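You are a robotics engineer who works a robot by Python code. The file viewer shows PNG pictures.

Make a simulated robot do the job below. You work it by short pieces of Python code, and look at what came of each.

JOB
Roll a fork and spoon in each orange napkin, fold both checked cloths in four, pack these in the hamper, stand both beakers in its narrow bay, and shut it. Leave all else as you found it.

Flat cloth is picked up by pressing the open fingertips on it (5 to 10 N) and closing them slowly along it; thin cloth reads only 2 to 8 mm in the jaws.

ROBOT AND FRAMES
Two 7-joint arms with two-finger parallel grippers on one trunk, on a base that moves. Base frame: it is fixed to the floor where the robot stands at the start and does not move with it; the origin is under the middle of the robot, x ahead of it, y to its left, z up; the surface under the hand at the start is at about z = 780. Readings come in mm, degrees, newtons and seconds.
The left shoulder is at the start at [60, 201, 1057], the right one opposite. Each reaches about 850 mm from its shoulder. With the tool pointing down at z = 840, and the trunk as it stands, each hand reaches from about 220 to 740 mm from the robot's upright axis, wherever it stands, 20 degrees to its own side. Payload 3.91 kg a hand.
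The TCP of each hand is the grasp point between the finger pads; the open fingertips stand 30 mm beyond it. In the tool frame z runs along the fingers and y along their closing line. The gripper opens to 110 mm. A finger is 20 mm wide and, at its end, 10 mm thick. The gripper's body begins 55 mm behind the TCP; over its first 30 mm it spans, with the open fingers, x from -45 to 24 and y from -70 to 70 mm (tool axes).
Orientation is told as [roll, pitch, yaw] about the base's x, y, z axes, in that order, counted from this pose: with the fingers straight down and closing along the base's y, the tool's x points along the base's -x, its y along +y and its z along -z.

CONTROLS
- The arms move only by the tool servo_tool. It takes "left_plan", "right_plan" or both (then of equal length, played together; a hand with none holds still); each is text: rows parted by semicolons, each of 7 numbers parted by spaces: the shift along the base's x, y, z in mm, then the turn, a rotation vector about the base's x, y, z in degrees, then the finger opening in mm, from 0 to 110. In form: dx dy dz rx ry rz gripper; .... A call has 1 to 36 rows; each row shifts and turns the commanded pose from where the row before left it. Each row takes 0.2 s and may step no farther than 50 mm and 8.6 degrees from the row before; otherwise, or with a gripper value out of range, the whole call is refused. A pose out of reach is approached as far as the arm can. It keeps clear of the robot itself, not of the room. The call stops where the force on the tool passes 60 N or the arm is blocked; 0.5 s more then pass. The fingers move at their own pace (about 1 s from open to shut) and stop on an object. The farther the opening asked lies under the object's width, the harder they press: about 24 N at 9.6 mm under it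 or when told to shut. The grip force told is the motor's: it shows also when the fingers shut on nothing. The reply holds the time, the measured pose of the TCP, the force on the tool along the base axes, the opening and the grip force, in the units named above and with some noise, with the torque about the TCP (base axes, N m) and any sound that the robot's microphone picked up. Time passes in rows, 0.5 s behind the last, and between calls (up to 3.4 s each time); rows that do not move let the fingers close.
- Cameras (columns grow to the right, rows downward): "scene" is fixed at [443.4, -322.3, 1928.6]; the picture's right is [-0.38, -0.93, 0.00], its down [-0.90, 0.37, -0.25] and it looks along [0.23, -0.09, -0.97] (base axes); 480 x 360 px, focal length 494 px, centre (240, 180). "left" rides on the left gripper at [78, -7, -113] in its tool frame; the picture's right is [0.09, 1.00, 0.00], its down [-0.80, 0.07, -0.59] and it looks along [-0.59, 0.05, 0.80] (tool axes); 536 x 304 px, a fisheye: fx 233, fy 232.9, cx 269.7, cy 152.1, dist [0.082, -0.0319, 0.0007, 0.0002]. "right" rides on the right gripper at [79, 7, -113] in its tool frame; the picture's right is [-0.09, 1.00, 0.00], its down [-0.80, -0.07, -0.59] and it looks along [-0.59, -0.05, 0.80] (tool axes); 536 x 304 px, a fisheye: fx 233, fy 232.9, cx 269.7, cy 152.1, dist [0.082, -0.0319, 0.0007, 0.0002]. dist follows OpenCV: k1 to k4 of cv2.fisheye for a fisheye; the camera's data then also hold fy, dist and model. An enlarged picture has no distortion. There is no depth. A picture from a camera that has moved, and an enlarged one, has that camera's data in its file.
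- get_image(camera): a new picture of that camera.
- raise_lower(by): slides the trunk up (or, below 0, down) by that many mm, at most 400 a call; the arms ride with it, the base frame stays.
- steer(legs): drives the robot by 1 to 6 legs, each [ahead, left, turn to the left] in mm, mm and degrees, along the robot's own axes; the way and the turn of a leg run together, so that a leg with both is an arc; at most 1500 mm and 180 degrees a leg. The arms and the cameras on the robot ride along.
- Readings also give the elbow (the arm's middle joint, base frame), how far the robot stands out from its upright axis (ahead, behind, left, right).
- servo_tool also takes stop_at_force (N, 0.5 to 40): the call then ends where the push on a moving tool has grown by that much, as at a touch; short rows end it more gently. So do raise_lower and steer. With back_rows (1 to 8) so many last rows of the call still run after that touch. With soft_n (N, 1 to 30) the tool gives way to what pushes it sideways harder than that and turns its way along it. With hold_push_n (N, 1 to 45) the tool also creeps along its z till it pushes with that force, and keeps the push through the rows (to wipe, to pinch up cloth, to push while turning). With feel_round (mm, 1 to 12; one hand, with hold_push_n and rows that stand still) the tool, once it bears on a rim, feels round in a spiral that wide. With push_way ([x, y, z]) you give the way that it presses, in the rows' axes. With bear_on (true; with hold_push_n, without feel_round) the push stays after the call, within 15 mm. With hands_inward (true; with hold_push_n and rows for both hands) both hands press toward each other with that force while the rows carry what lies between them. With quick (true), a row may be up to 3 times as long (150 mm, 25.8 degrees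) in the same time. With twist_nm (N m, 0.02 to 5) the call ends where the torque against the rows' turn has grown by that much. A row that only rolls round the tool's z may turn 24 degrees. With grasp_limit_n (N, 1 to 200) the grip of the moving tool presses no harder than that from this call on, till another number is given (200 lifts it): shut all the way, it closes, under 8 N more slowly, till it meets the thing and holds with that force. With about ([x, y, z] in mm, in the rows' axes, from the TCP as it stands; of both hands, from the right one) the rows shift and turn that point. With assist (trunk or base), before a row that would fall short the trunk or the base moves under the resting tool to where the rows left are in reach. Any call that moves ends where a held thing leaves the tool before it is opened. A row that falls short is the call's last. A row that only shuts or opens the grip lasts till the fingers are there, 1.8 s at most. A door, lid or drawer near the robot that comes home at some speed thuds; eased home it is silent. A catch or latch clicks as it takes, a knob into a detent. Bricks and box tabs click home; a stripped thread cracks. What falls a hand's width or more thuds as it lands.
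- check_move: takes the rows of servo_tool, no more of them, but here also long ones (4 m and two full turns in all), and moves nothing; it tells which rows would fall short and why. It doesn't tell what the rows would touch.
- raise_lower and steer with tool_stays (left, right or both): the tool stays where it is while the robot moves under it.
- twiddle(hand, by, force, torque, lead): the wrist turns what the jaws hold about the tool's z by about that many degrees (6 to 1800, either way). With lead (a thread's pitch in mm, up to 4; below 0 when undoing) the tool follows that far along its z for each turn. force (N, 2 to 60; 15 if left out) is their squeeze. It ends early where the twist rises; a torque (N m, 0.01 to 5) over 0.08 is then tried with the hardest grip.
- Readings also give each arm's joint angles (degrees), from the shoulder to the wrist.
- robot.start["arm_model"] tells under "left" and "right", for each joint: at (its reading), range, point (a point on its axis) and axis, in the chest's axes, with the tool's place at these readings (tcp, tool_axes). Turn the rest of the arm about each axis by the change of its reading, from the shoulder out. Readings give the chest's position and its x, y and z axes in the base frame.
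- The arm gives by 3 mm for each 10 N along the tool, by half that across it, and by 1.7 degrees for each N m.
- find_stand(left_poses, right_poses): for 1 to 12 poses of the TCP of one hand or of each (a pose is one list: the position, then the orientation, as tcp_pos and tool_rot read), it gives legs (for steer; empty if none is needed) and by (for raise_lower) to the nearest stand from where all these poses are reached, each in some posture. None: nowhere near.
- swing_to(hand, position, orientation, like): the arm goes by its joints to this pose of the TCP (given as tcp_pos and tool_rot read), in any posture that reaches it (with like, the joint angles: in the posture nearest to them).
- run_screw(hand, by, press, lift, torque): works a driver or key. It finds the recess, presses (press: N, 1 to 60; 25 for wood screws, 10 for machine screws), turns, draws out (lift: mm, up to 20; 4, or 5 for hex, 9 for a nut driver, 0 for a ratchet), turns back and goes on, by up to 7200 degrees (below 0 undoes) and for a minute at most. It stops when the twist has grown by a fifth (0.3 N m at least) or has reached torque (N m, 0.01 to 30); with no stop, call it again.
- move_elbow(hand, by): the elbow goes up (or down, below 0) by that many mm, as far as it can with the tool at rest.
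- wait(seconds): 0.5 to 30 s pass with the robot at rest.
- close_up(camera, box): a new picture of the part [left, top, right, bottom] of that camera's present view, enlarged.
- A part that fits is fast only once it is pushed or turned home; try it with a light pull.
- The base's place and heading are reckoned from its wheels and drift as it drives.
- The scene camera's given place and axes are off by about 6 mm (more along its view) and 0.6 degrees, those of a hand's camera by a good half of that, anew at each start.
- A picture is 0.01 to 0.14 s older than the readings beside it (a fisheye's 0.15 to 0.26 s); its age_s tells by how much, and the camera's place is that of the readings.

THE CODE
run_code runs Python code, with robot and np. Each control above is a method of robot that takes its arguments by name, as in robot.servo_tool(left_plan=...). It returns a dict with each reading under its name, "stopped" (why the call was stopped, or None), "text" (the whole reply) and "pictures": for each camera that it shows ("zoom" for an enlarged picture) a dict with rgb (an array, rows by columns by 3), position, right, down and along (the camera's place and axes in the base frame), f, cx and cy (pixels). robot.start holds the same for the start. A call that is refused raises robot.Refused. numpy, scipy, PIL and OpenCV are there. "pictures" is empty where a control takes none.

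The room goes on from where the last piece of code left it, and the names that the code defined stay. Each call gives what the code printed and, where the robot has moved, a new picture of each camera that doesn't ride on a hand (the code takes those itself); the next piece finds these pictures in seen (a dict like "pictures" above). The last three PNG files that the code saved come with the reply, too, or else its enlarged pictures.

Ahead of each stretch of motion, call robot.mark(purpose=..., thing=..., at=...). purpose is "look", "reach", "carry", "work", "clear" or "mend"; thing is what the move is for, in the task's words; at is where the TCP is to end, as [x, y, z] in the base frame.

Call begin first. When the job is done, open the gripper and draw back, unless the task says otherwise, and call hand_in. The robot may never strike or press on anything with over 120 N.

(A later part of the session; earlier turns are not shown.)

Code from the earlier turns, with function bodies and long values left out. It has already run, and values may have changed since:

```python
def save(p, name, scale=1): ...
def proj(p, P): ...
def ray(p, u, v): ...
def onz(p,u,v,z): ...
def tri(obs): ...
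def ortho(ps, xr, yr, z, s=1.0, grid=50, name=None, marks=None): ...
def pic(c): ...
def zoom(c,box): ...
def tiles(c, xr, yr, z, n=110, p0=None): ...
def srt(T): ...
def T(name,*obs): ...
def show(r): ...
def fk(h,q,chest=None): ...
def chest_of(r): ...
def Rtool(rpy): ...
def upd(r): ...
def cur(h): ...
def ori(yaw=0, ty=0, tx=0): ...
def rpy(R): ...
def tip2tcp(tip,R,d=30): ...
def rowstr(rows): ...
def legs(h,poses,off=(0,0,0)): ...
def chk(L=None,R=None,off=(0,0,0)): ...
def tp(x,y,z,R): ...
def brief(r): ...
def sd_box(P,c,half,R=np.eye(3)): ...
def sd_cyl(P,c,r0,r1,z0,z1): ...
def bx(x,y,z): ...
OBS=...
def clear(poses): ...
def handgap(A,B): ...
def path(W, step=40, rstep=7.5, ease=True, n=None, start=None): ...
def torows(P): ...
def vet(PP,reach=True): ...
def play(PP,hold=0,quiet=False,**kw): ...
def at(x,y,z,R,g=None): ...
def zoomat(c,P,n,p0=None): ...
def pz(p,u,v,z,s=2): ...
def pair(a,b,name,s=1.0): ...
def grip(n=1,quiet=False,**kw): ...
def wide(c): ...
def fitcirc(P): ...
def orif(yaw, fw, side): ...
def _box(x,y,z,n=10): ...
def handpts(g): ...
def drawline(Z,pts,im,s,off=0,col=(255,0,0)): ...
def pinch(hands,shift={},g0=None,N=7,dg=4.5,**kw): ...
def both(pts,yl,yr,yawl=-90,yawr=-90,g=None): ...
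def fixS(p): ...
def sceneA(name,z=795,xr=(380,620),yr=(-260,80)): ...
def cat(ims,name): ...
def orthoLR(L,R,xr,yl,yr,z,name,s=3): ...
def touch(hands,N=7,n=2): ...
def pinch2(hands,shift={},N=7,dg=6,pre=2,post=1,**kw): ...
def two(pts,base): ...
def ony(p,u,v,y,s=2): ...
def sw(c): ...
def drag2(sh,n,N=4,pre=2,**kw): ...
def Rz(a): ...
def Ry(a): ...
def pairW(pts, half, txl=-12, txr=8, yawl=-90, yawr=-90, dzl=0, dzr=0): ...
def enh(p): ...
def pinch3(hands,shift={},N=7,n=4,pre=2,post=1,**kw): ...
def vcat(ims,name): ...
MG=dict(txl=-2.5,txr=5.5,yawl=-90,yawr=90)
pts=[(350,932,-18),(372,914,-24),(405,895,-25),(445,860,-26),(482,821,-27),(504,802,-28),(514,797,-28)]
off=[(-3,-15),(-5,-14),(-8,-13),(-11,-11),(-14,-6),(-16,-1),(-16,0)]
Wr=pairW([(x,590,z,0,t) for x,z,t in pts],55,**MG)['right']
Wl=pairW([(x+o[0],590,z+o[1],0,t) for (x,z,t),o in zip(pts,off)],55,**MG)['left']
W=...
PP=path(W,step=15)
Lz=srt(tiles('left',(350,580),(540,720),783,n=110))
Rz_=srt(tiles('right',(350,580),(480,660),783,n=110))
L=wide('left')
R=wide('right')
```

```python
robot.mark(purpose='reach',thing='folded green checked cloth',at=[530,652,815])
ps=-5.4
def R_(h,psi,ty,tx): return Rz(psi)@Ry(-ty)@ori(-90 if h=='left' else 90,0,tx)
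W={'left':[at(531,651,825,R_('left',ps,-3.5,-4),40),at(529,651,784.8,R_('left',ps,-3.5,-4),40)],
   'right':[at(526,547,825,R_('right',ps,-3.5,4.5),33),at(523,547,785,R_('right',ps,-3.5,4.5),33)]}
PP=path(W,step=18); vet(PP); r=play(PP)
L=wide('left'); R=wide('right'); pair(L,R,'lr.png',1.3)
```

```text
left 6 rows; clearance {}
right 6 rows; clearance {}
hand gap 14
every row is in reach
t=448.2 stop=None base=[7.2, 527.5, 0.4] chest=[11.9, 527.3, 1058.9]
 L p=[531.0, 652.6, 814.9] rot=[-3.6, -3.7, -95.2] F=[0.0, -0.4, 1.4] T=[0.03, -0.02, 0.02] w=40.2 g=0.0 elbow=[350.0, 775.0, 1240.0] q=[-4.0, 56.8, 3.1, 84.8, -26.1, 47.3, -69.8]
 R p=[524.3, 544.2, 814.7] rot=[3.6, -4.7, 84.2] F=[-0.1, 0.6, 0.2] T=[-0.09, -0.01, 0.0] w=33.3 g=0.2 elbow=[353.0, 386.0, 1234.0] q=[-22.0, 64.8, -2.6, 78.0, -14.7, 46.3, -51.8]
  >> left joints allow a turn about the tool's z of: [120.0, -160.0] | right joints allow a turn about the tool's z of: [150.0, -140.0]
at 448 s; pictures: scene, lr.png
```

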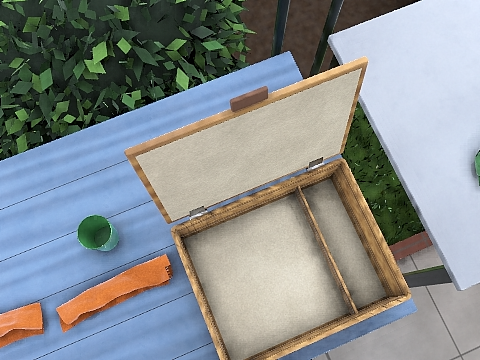

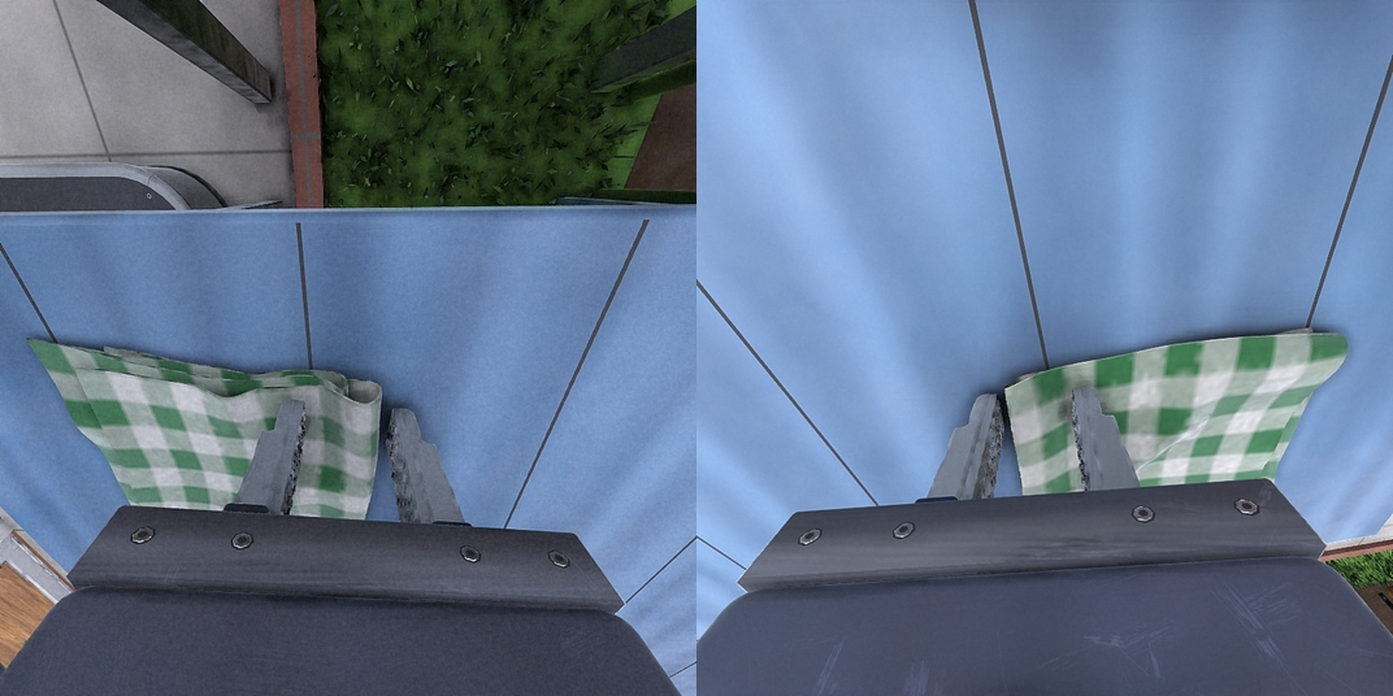

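```python
r=pinch3(['left','right'],{'left':(-14,1.3,0),'right':(-11,1,0)},N=6,n=4)
a=zoomat('left',[515,662,795],110); b=zoomat('right',[512,536,795],110); pair(a,b,'z.png',1.3)
```

```text
t=450.5 stop=None base=[7.2, 527.5, 0.4] chest=[11.5, 527.2, 1058.9]
 L p=[517.2, 653.4, 814.4] rot=[-3.7, -3.9, -95.3] F=[1.0, -0.6, 5.2] T=[0.11, -0.08, 0.01] w=3.9 g=23.3 elbow=[345.0, 778.0, 1246.0] q=[-4.0, 55.5, 2.9, 88.1, -26.3, 45.4, -69.2]
 R p=[514.5, 546.1, 814.0] rot=[3.5, -4.8, 84.2] F=[1.5, 0.0, 6.2] T=[-0.07, 0.04, 0.02] w=8.4 g=13.5 elbow=[351.0, 387.0, 1238.0] q=[-22.6, 64.1, -2.7, 80.3, -14.8, 44.7, -50.9]
  >> left joints allow a turn about the tool's z of: [120.0, -160.0] | right joints allow a turn about the tool's z of: [150.0, -150.0]
at 451 s; pictures: scene, z.png
```

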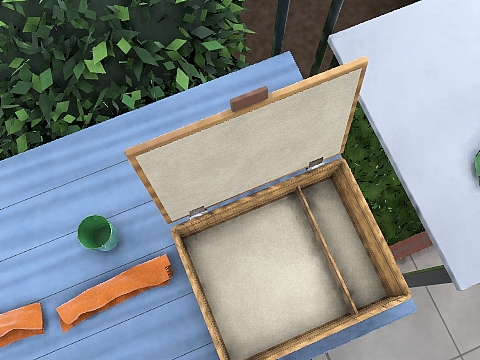

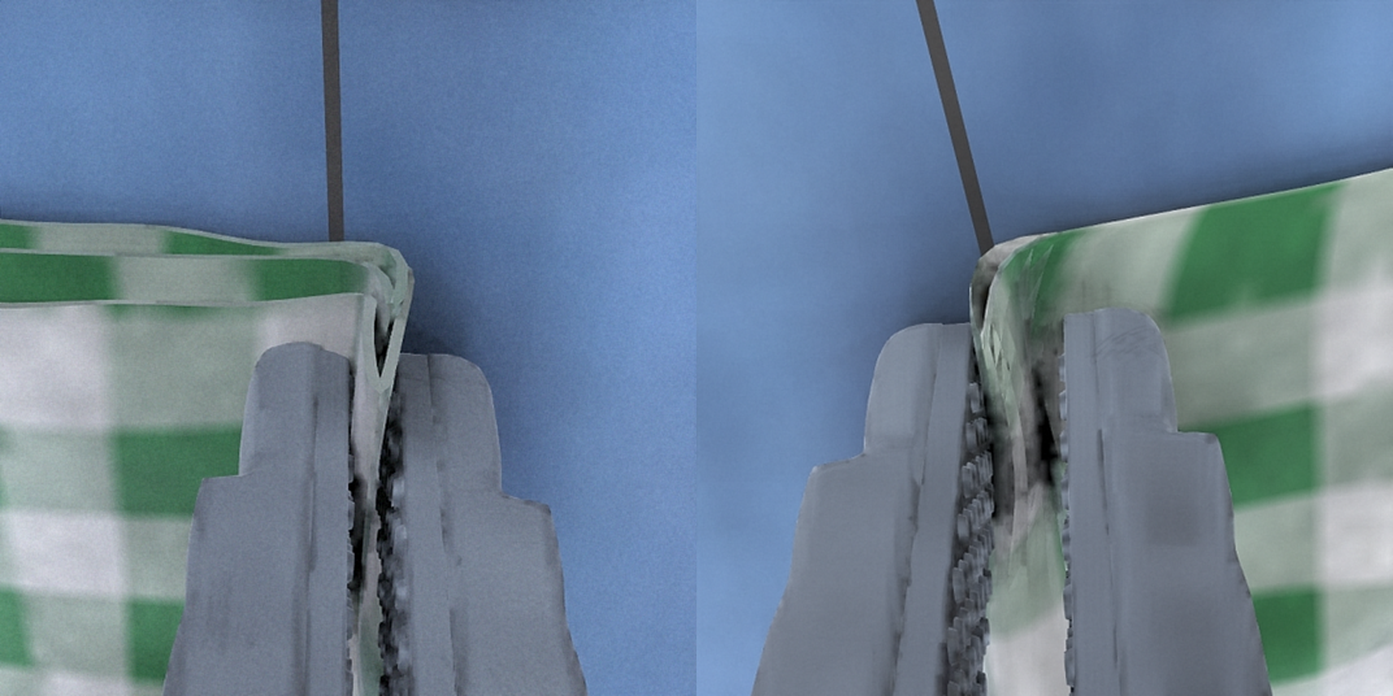

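```python
MH=dict(txl=-4,txr=4.5,yawl=-90,yawr=90)
pl_,Rl_,_=cur('left'); pr_,Rr_,_=cur('right'); tl=pl_+Rl_[:,2]*30; tr=pr_+Rr_[:,2]*30; print(tl,tr,np.linalg.norm(tl-tr))
half=np.linalg.norm(tl-tr)/2
W=pairW([(505,600,835,-2,-2),(465,585,925,-1,-2),(415,500,1020,0,-4),(385,367,1058,0,-5)],half,**MH)
PP=path(W,step=36); vet(PP)
# lay-down as it will be after the drive (base-relative)
W2=pairW([(380,367,990,0,-8),(380,367,935,0,-18),(398,367,912,0,-24),(440,367,878,0,-25),(482,367,832,0,-25),(505,367,808,0,-25),(550,367,808,0,-5)],half,**MH)
PP2=path(W2,step=45,start={h:PP[h][-1] for h in PP}); vet({h:PP[h]+PP2[h][1:] for h in PP})
```

```text
[515.1 651.6 784.5] [512.9 548.8 784.2] 102.79664043632447
left 14 rows; clearance {}
right 14 rows; clearance {}
hand gap 12
every row is in reach
left 25 rows; clearance {}
right 25 rows; clearance {}
hand gap 12
every row is in reach
at 451 s; pictures: scene
```

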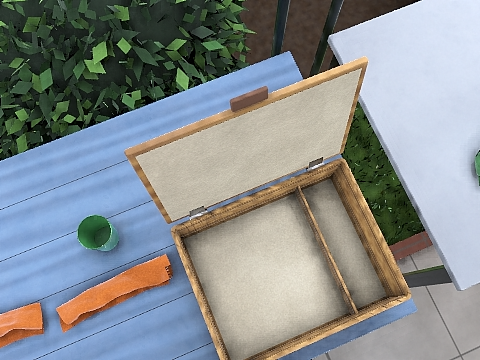

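```python
robot.mark(purpose='carry',thing='folded green checked cloth to the hamper',at=[390,-357,1088])
r=play(PP)
L=wide('left'); R=wide('right'); pair(L,R,'lr0.png',1.0)
r=upd(robot.steer(legs=[[-5,-775,-0.4]])); brief(r)
L=sw('left'); R=sw('right'); pair(L,R,'lr.png',1.3)
save(pic('scene'),'s.png',2)
```

```text
t=454.4 stop=None base=[7.2, 527.5, 0.4] chest=[10.7, 526.2, 1058.8]
 L p=[387.1, 420.9, 1086.4] rot=[-4.9, -4.1, -89.7] F=[-0.5, -0.2, 0.3] T=[-0.03, -0.08, 0.01] w=3.9 g=24.4 elbow=[237.0, 695.0, 1350.0] q=[-38.1, 39.5, 14.1, 79.2, -15.6, 78.3, -33.8]
 R p=[386.1, 313.4, 1085.7] rot=[5.2, -4.5, 89.6] F=[-0.2, 1.2, 0.2] T=[-0.11, -0.03, 0.0] w=4.8 g=3.8 elbow=[113.0, 220.0, 1377.0] q=[-12.7, 7.4, -4.3, 102.9, -14.4, 77.6, -76.1]
  >> left joints allow a turn about the tool's z of: [160.0, -150.0] | right joints allow a turn about the tool's z of: [150.0, -90.0]
t=459.0 stop=None base=[12.6, -249.3, 0.3] chest=[10.8, -248.8, 1058.9]
 L p=[387.2, -353.9, 1086.4] rot=[-4.9, -4.1, -89.8] F=[-0.7, -0.2, 0.0] T=[-0.03, -0.12, 0.0] w=3.9 g=23.9 elbow=[237.0, -81.0, 1350.0] q=[-38.0, 39.4, 14.1, 79.3, -15.6, 78.3, -33.8]
 R p=[385.9, -461.4, 1085.9] rot=[5.1, -4.4, 89.6] F=[0.2, 1.1, -0.1] T=[-0.08, 0.04, 0.0] w=4.8 g=4.5 elbow=[113.0, -555.0, 1377.0] q=[-12.8, 7.4, -4.3, 102.9, -14.4, 77.6, -76.0]
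at 460 s; pictures: scene, lr0.png, lr.png, s.png
```

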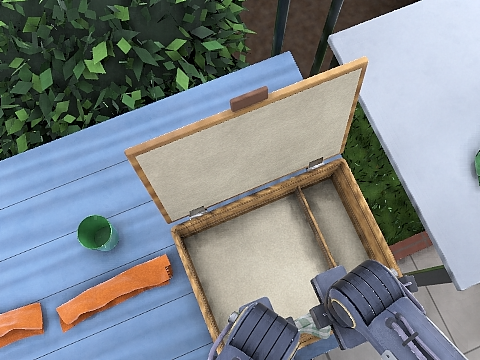

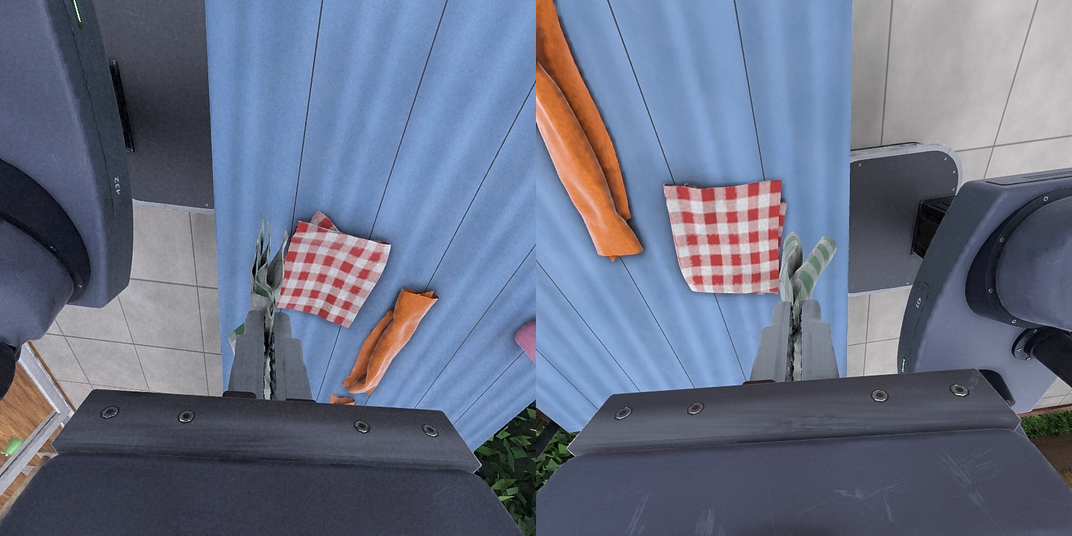

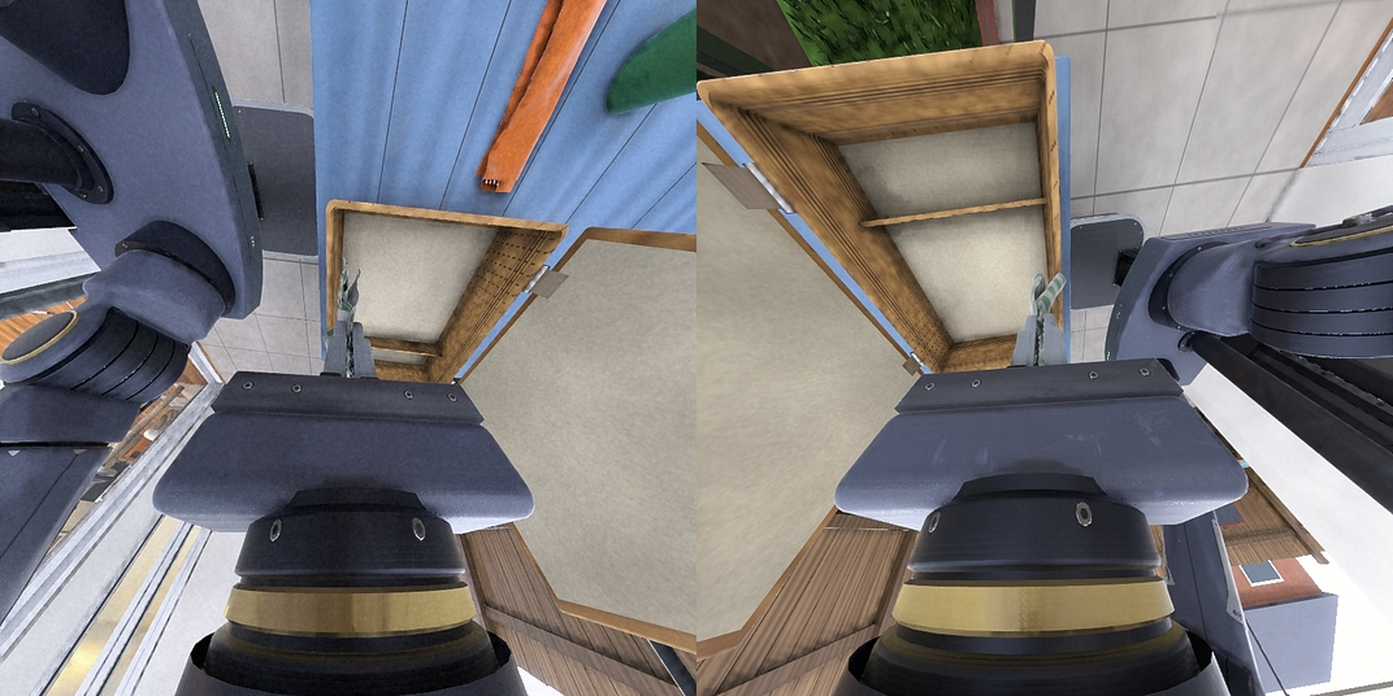

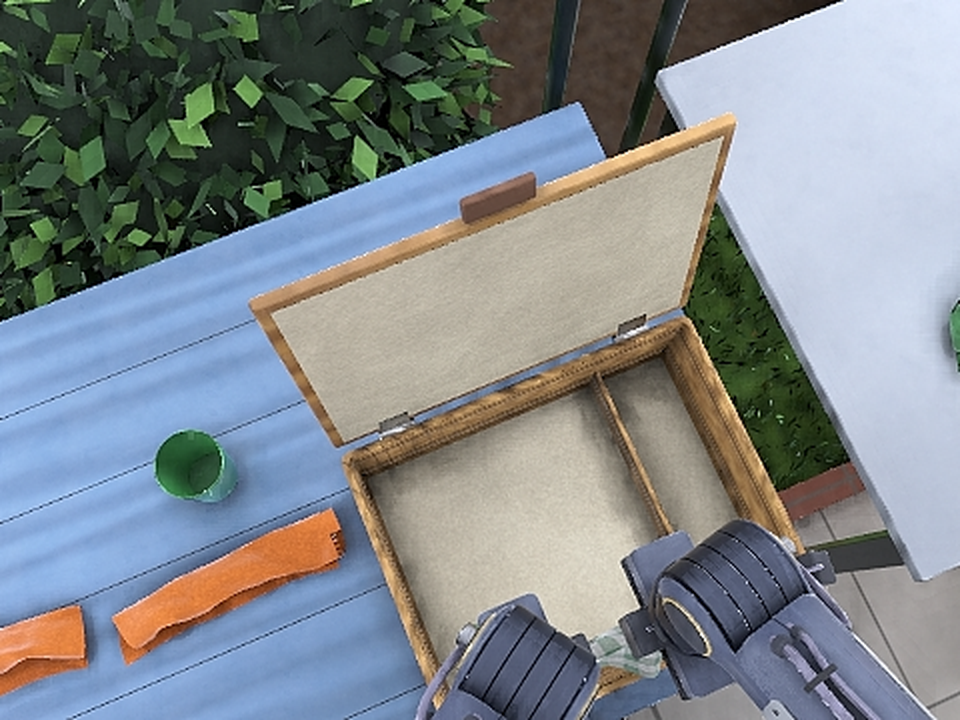

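```python
Lz=srt(tiles('left',(310,690),(-420,-230),908,n=110))
Rz_=srt(tiles('right',(310,690),(-690,-450),908,n=110))
orthoLR(Lz,Rz_,(310,690),(-400,-230),(-690,-470),908,'b.png',s=2.6)
Sz=[fixS(zoom('scene',b)) for b in ([160,200,260,280],[280,140,380,220],[340,240,440,320],[190,280,290,360])]
ortho(Sz,(310,690),(-690,-230),908,2.6,grid=20,name='s.png')
```

```text
at 461 s; pictures: b.png, s.png
```

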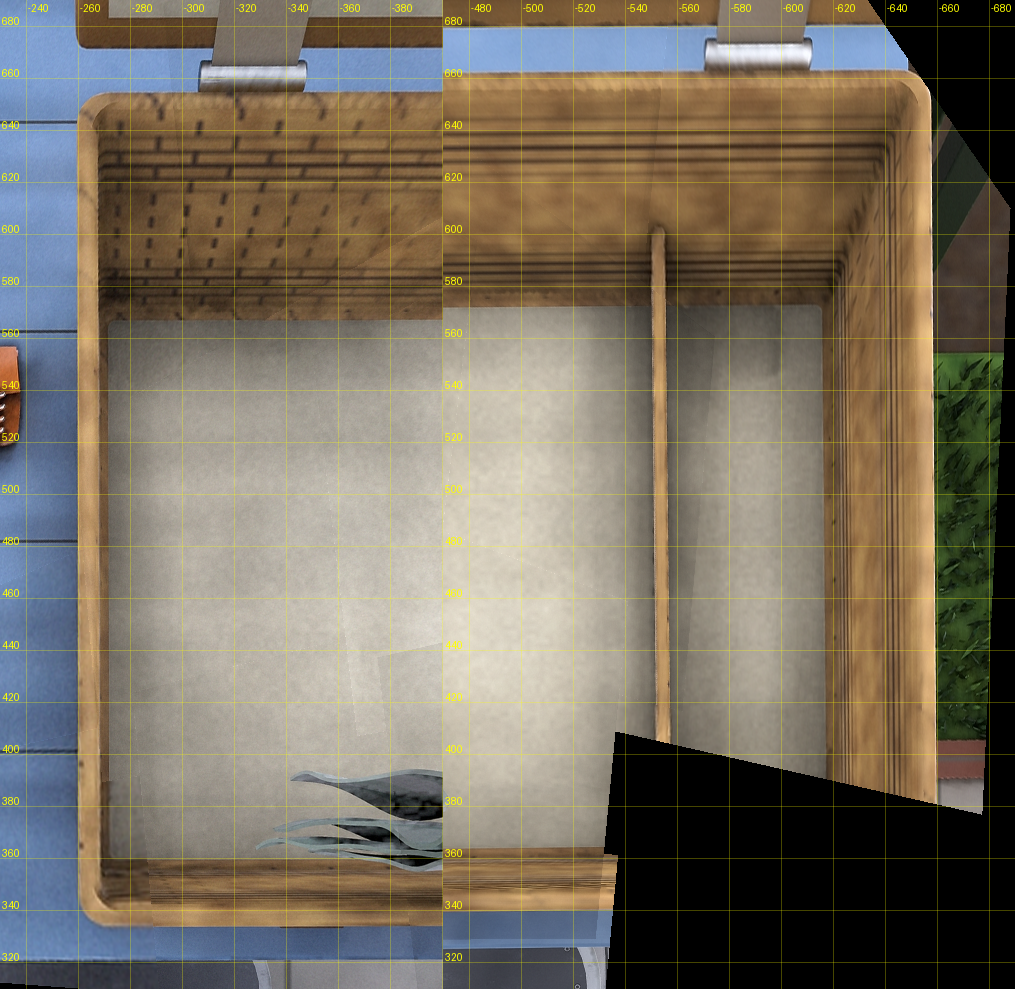

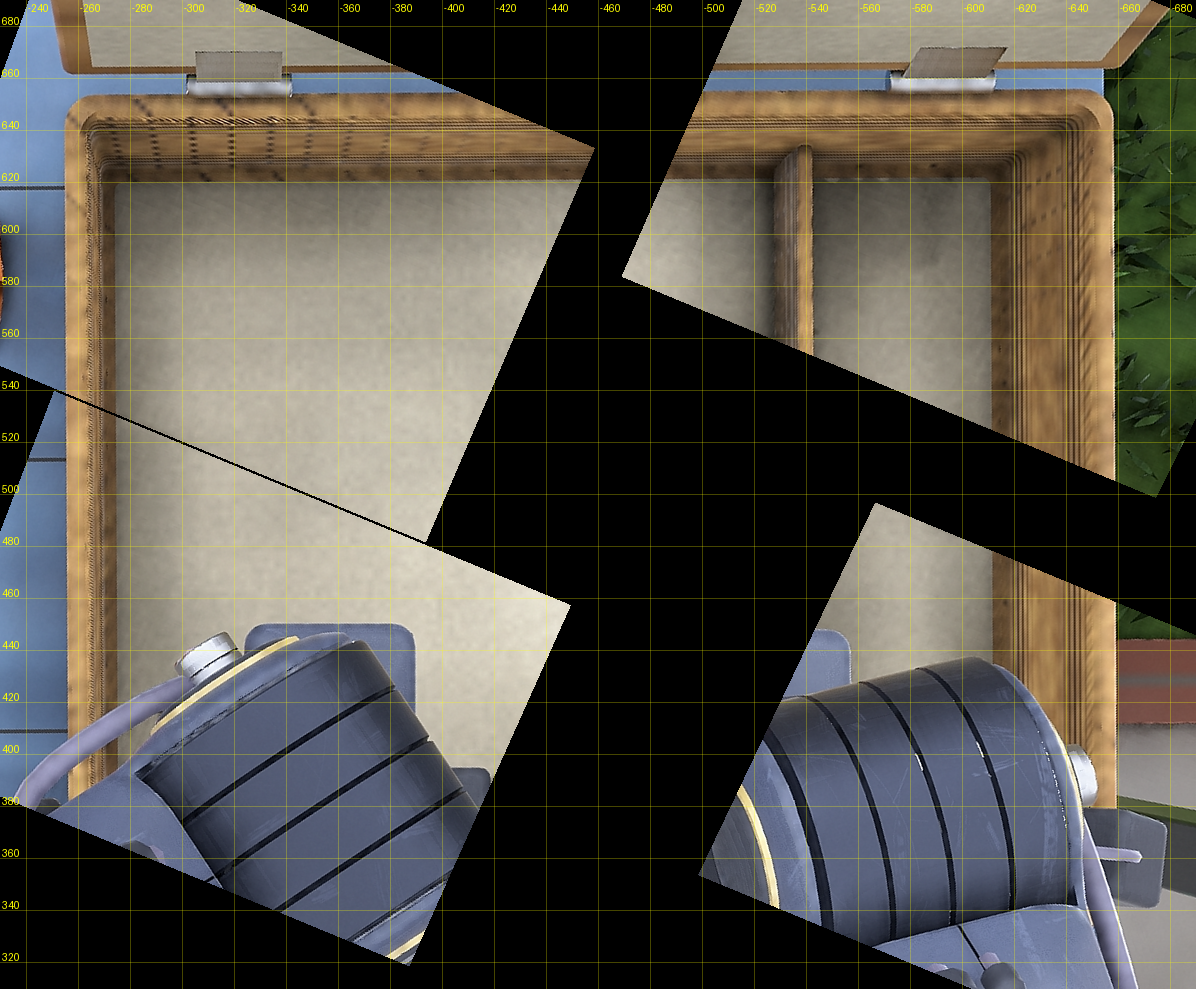

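```python
print({k:[c.cell_contents for c in (f.__closure__ or [])] for k,f in OBS.items()})
yc=-441
W=pairW([(398,-432,1030,0,-5),(397,yc,965,0,-6),(392,yc,923,0,-8),(404,yc,905,0,-14),(432,yc,886,0,-19),(470,yc,855,0,-20),(505,yc,822,0,-20),(521,yc,809,0,-20)],half,**MH)
PP=path(W,step=22); vet(PP)
```

```text
{'table': [array([638.,  11., 760.]), array([352., 711.,  20.])], 'wallL': [array([ 498.5, -265. ,  844. ]), array([163.5,   7. ,  64. ])], 'wallR': [array([ 498.5, -653. ,  844. ]), array([163.5,   7. ,  64. ])], 'wallN': [array([ 342., -459.,  844.]), array([  7., 201.,  64.])], 'wallF': [array([ 655., -459.,  844.]), array([  7., 201.,  64.])], 'lid': [], 'green': [], 'pink': []}
left 16 rows; clearance {'wallL': (12, 16), 'wallN': (39, 7), 'wallF': (21, 16), 'lid': (21, 16)}
right 16 rows; clearance {'wallN': (39, 7), 'wallF': (21, 16), 'lid': (21, 16)}
hand gap 12
every row is in reach
at 461 s; pictures: scene
```

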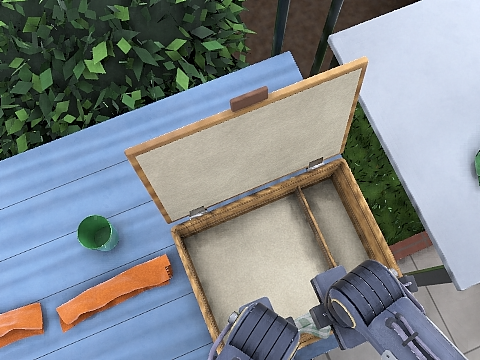

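```python
robot.mark(purpose='carry',thing='folded green checked cloth into the hamper',at=[531,-388,837])
r=play(PP)
Lz=srt(tiles('left',(350,560),(-470,-320),795,n=130))
Rz_=srt(tiles('right',(350,560),(-550,-400),795,n=130))
orthoLR(Lz,Rz_,(345,565),(-470,-320),(-555,-405),796,'b.png',s=3.5)
L=wide('left'); R=wide('right'); pair(L,R,'lr.png',1.2)
```

```text
t=464.3 stop=None base=[12.5, -249.3, 0.3] chest=[12.2, -249.6, 1058.9]
 L p=[531.5, -388.0, 836.7] rot=[-20.0, -3.7, -88.7] F=[-0.5, -0.4, 0.1] T=[-0.02, -0.11, 0.02] w=3.9 g=23.8 elbow=[372.0, -180.0, 1125.0] q=[-26.2, 87.3, 12.0, 33.2, -15.4, 85.4, -51.9]
 R p=[530.7, -495.3, 836.3] rot=[20.1, -4.2, 88.4] F=[-0.1, 1.0, 0.0] T=[-0.08, -0.01, 0.03] w=4.8 g=4.3 elbow=[354.0, -527.0, 1225.0] q=[3.5, 57.3, -7.2, 70.2, -11.7, 71.2, -88.1]
  >> left joints allow a turn about the tool's z of: [120.0, -150.0] | right joints allow a turn about the tool's z of: [150.0, -100.0]
at 464 s; pictures: scene, b.png, lr.png
```

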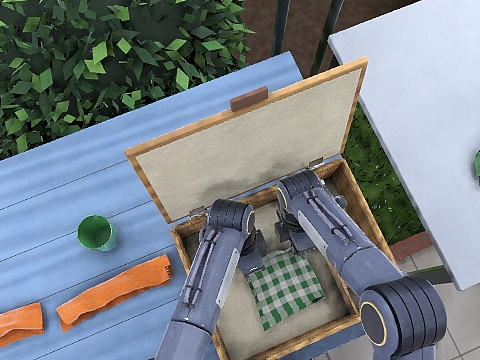

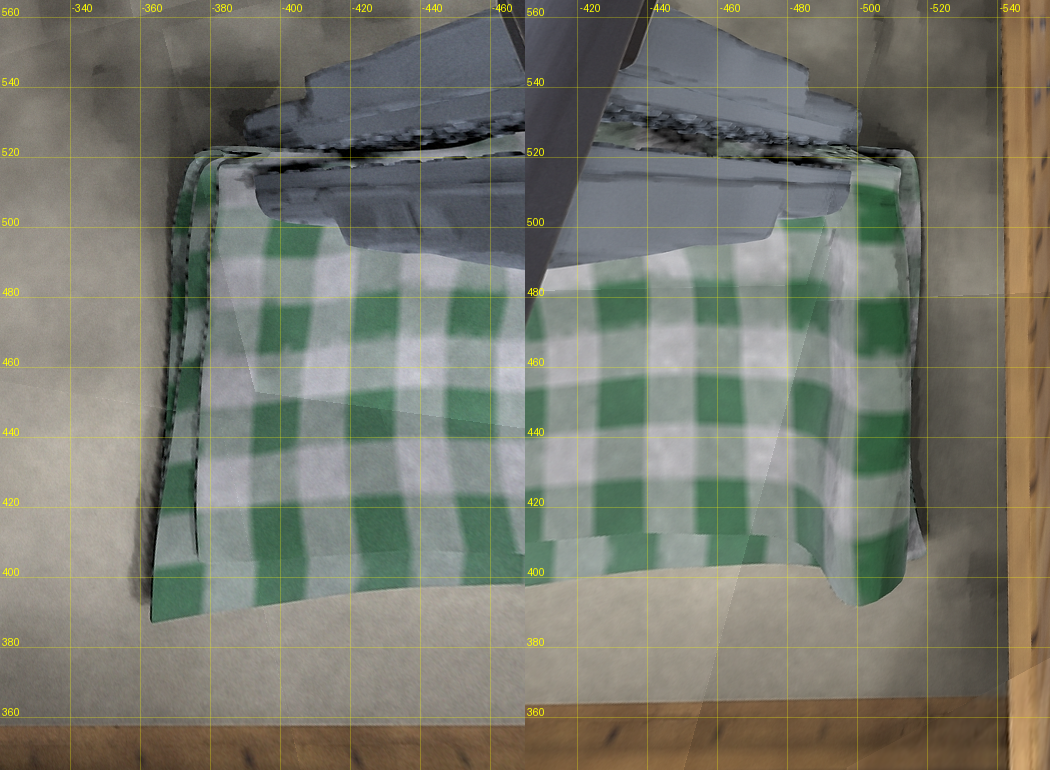

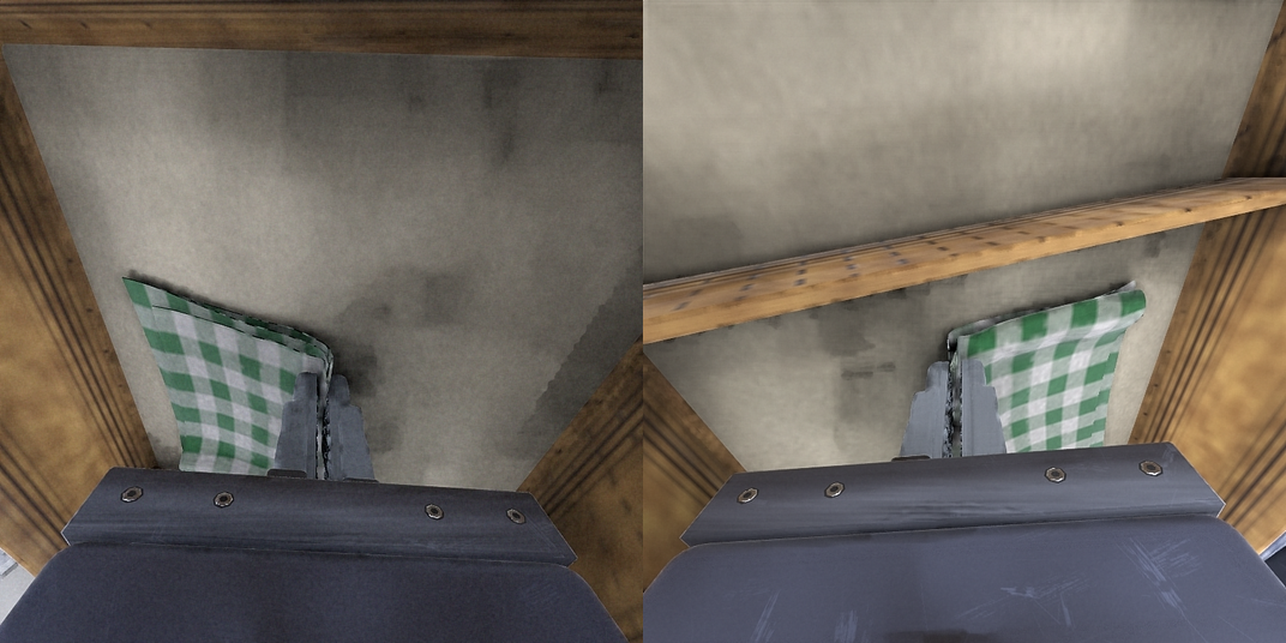

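```python
robot.mark(purpose='clear',thing='green checked cloth in the hamper',at=[545,-388,965])
r=grip(1,quiet=True,left=17,right=17)
W=pairW([(529,yc,807,0,-16,19,19),(549,yc,805,0,-6,19,19),(566,yc,806,0,2,20,20),(566,yc,835,0,4,24,24),(550,yc+6,905,0,3,30,30),(535,yc+50,945,0,0,36,34)],half,**MH)
PP=path(W,step=22); vet(PP); r=play(PP)
Lz=srt(tiles('left',(350,600),(-470,-320),795,n=110))
Rz_=srt(tiles('right',(350,600),(-550,-400),795,n=110))
orthoLR(Lz,Rz_,(345,600),(-470,-320),(-555,-405),793,'b.png',s=3)
```

```text
left 12 rows; clearance {'wallL': (13, 0), 'wallF': (21, 0), 'lid': (21, 0)}
right 12 rows; clearance {'wallF': (20, 0), 'lid': (20, 0)}
hand gap 12
every row is in reach
t=468.1 stop=None base=[12.5, -249.3, 0.3] chest=[11.7, -249.3, 1058.9]
 L p=[535.1, -336.9, 974.8] rot=[-0.1, -4.3, -90.2] F=[-0.3, -0.7, -0.3] T=[0.1, -0.05, 0.01] w=36.9 g=0.1 elbow=[318.0, -115.0, 1276.0] q=[-29.1, 57.8, 7.7, 63.6, -20.9, 69.1, -47.4]
 R p=[534.8, -444.1, 975.2] rot=[-0.2, -4.5, 89.8] F=[0.0, 0.4, -0.6] T=[-0.06, 0.0, 0.0] w=33.9 g=0.1 elbow=[262.0, -517.0, 1329.0] q=[-8.4, 35.1, -6.7, 85.6, -13.5, 60.6, -80.0]
  >> left joints allow a turn about the tool's z of: [140.0, -150.0] | right joints allow a turn about the tool's z of: [150.0, -110.0]
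at 468 s; pictures: scene, b.png
```

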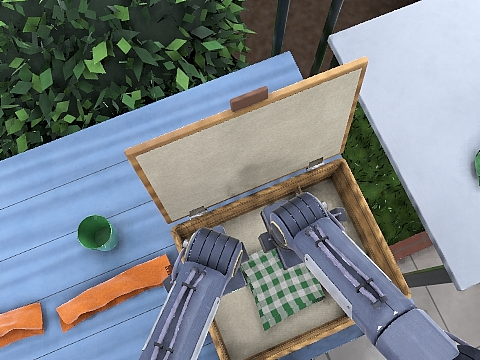

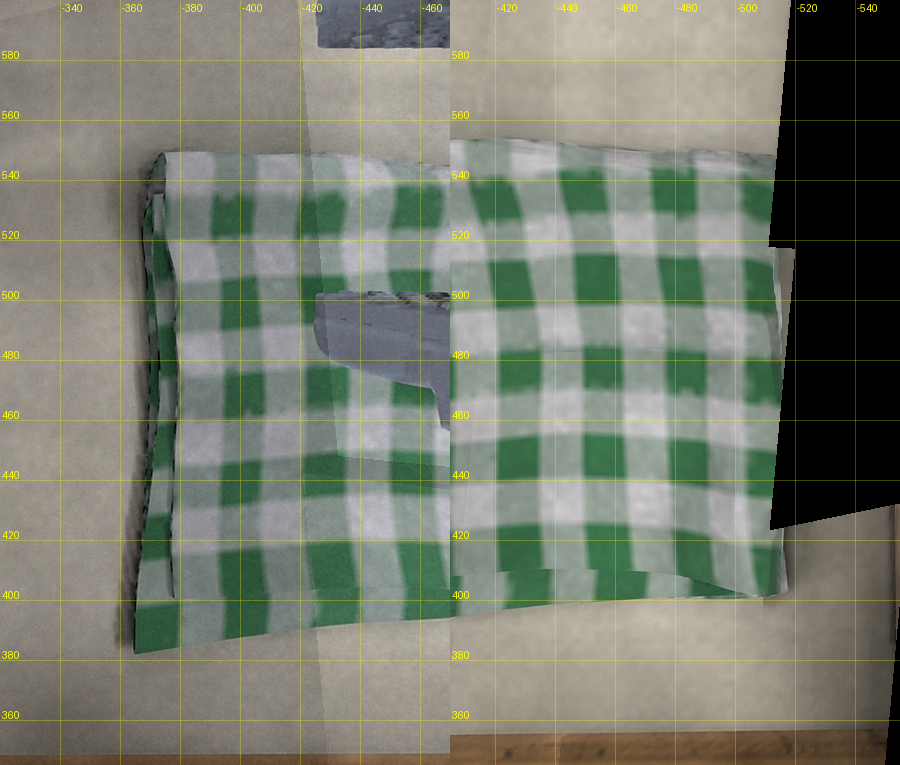

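```python
robot.mark(purpose='reach',thing='folded red checked cloth',at=[535,385,865])
r=upd(robot.steer(legs=[[0,725,0]])); brief(r)
W=pairW([(530,335,845,-9,-2,38,36)],half,**MH)
PP=path(W,step=30); vet(PP); r=play(PP)
Lz=srt(tiles('left',(350,600),(300,470),790,n=110))
Rz_=srt(tiles('right',(350,600),(230,400),790,n=110))
orthoLR(Lz,Rz_,(355,585),(300,460),(230,390),788,'b.png',s=3.5)
L=wide('left'); R=wide('right'); pair(L,R,'lr.png',1.3)
```

```text
t=472.1 stop=None base=[-2.1, 471.9, 0.9] chest=[4.5, 472.3, 1058.9]
 L p=[528.4, 388.1, 974.8] rot=[-0.1, -4.3, -89.8] F=[-0.5, -0.3, 0.2] T=[0.03, -0.08, 0.01] w=36.9 g=0.1 elbow=[310.0, 609.0, 1276.0] q=[-29.1, 57.8, 7.7, 63.6, -20.9, 69.1, -47.4]
 R p=[528.9, 280.9, 974.9] rot=[-0.2, -4.5, 90.2] F=[0.0, 0.4, 0.1] T=[-0.07, 0.0, 0.0] w=33.9 g=0.0 elbow=[257.0, 207.0, 1329.0] q=[-8.3, 35.1, -6.7, 85.6, -13.6, 60.6, -80.0]
left 5 rows; clearance {}
right 5 rows; clearance {}
hand gap 12
every row is in reach
t=473.9 stop=None base=[-2.1, 471.9, 0.8] chest=[4.7, 472.7, 1058.9]
 L p=[539.3, 388.2, 874.7] rot=[-1.9, -4.0, -98.7] F=[-0.4, 0.0, -0.1] T=[0.02, -0.06, 0.01] w=36.9 g=0.0 elbow=[346.0, 596.0, 1221.0] q=[-25.0, 68.5, 8.3, 61.8, -23.6, 62.4, -56.8]
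 R p=[522.5, 282.3, 874.7] rot=[2.1, -4.2, 81.1] F=[0.2, 0.5, -0.1] T=[-0.08, 0.03, 0.01] w=36.9 g=0.0 elbow=[302.0, 215.0, 1293.0] q=[-5.7, 44.8, -8.9, 89.7, -12.7, 47.7, -72.3]
  >> left joints allow a turn about the tool's z of: [130.0, -150.0] | right joints allow a turn about the tool's z of: [150.0, -130.0]
at 474 s; pictures: scene, b.png, lr.png
```

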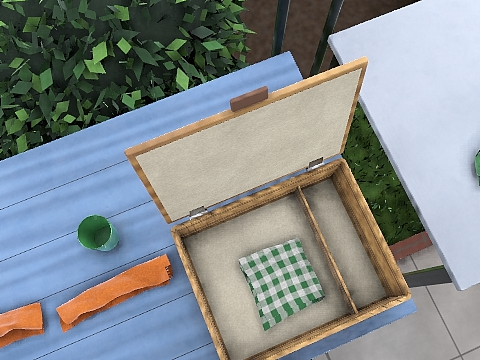

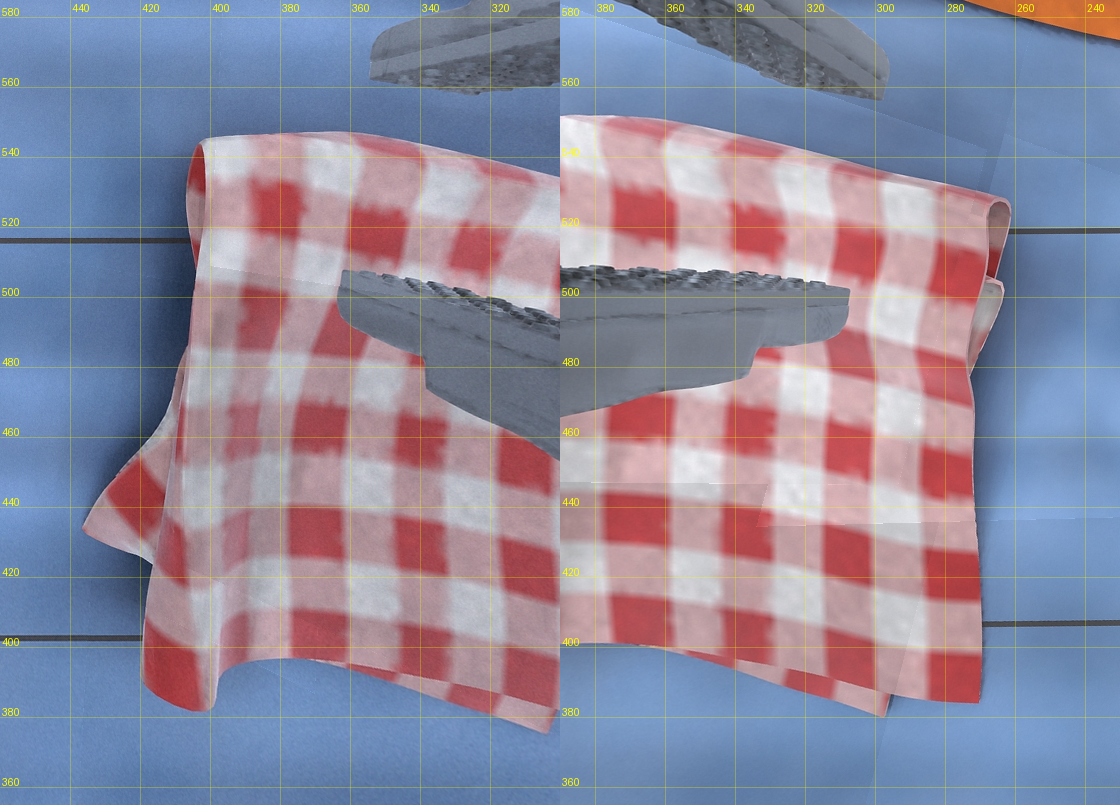

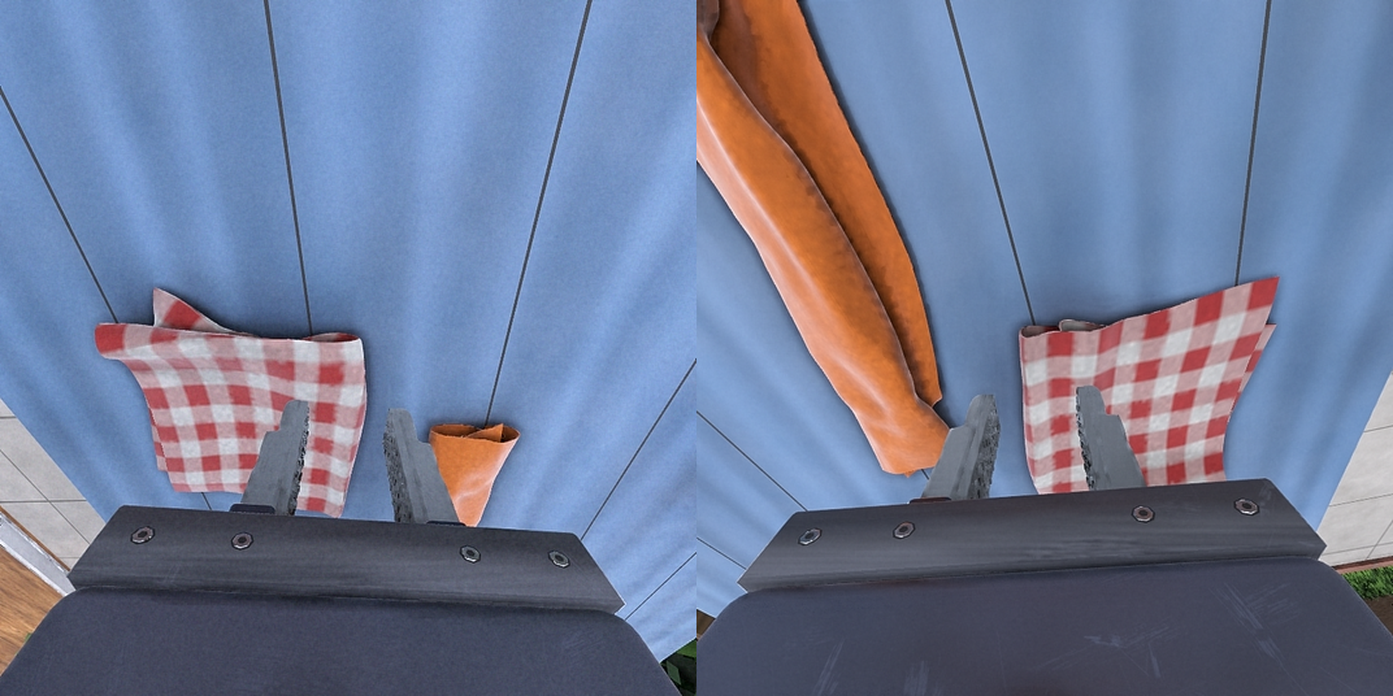

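```python
a=zoomat('left',[480,412,792],150); b=zoomat('right',[500,268,790],90); pair(enh(a),enh(b),'z.png',1.5)
```

```text
at 474 s; pictures: z.png
```

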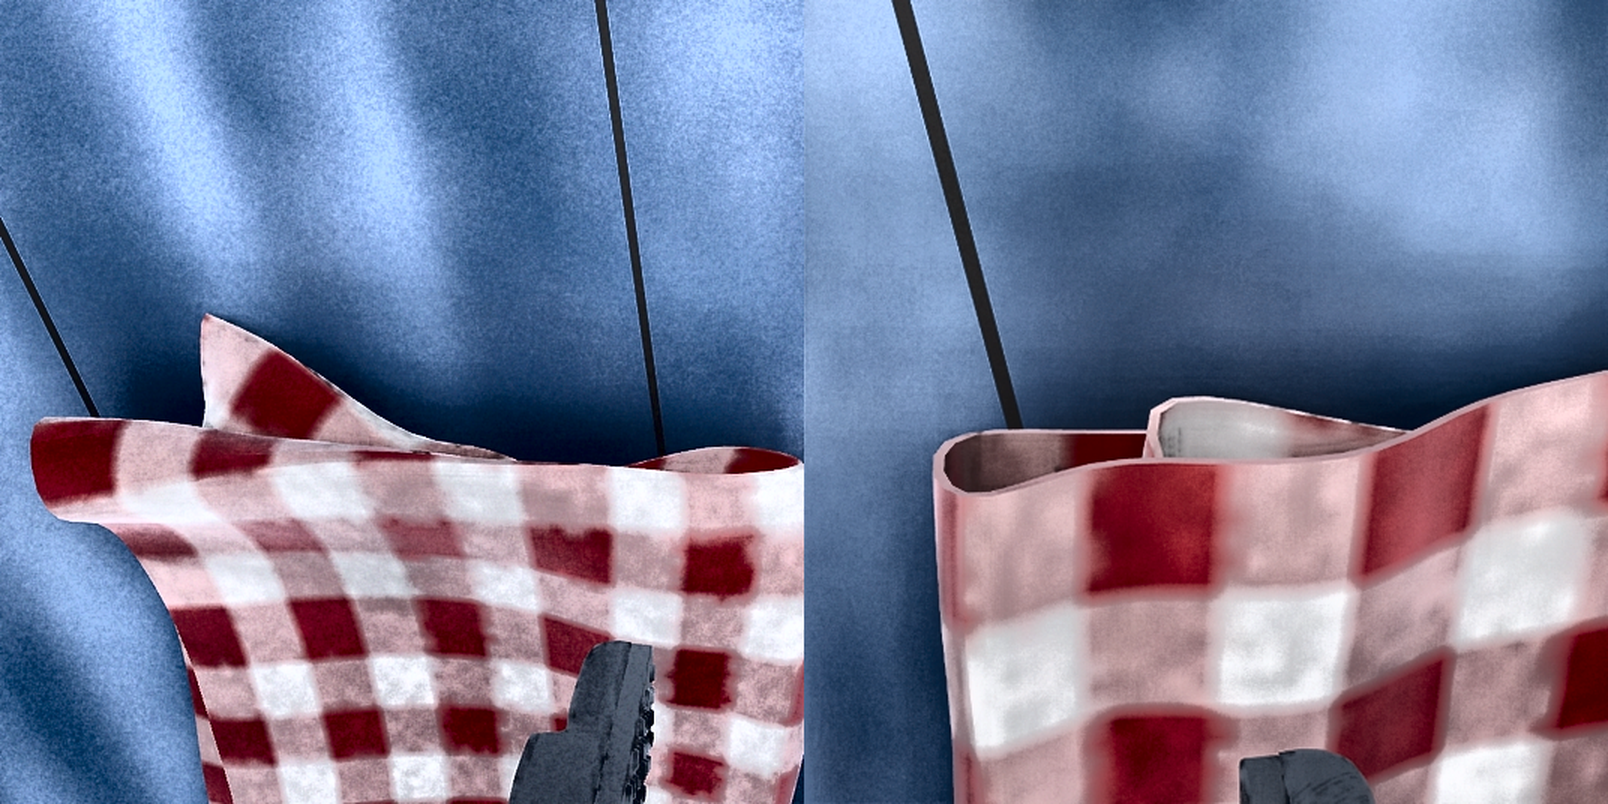

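```python
W={'left':[at(530,389,815,R_('left',-6,-3.5,-4.5),39),at(529.5,389,785,R_('left',-6,-3.5,-4.5),39)],
   'right':[at(512,289,815,R_('right',-10,-3.5,5),45),at(511.5,289,785.2,R_('right',-10,-3.5,5),45)]}
PP=path(W,step=18); vet(PP); r=play(PP)
L=wide('left'); R=wide('right'); pair(L,R,'lr.png',1.0)
r=pinch3(['left','right'],{'left':(-14,1.5,0),'right':(-16,2.8,0)},N=6,n=4)
a=zoomat('left',[515,400,795],110); b=zoomat('right',[494,280,795],110); pair(a,b,'z.png',1.3)
```

```text
left 5 rows; clearance {}
right 5 rows; clearance {}
hand gap 11
every row is in reach
t=475.8 stop=None base=[-2.0, 471.9, 0.8] chest=[4.7, 472.7, 1058.9]
 L p=[531.3, 390.2, 815.1] rot=[-3.6, -4.6, -96.1] F=[-0.6, -0.1, 0.2] T=[0.04, -0.09, 0.01] w=39.9 g=0.1 elbow=[359.0, 591.0, 1192.0] q=[-23.3, 73.8, 7.3, 62.8, -23.5, 56.8, -54.9]
 R p=[512.7, 285.6, 815.5] rot=[3.4, -5.0, 79.4] F=[-0.2, 0.6, 0.4] T=[-0.09, 0.0, 0.01] w=44.7 g=0.0 elbow=[328.0, 216.0, 1263.0] q=[-2.9, 51.2, -8.6, 91.0, -12.2, 40.3, -71.7]
  >> left joints allow a turn about the tool's z of: [130.0, -150.0] | right joints allow a turn about the tool's z of: [150.0, -130.0]
t=479.6 stop=None base=[-2.0, 471.9, 0.8] chest=[4.3, 472.8, 1058.9]
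 L p=[518.2, 391.0, 813.8] rot=[-3.3, -4.8, -95.7] F=[0.0, -0.4, 5.8] T=[0.02, -0.02, 0.02] w=12.6 g=22.7 elbow=[355.0, 593.0, 1200.0] q=[-23.7, 72.2, 7.0, 67.0, -23.6, 53.9, -53.2]
 R p=[497.7, 289.5, 814.6] rot=[3.3, -4.9, 79.7] F=[1.2, -0.1, 5.0] T=[-0.16, 0.01, 0.01] w=3.9 g=24.5 elbow=[323.0, 217.0, 1269.0] q=[-3.7, 50.1, -9.0, 94.5, -12.8, 38.1, -70.7]
  >> left joints allow a turn about the tool's z of: [130.0, -150.0] | right joints allow a turn about the tool's z of: [150.0, -130.0]
at 480 s; pictures: scene, lr.png, z.png
```

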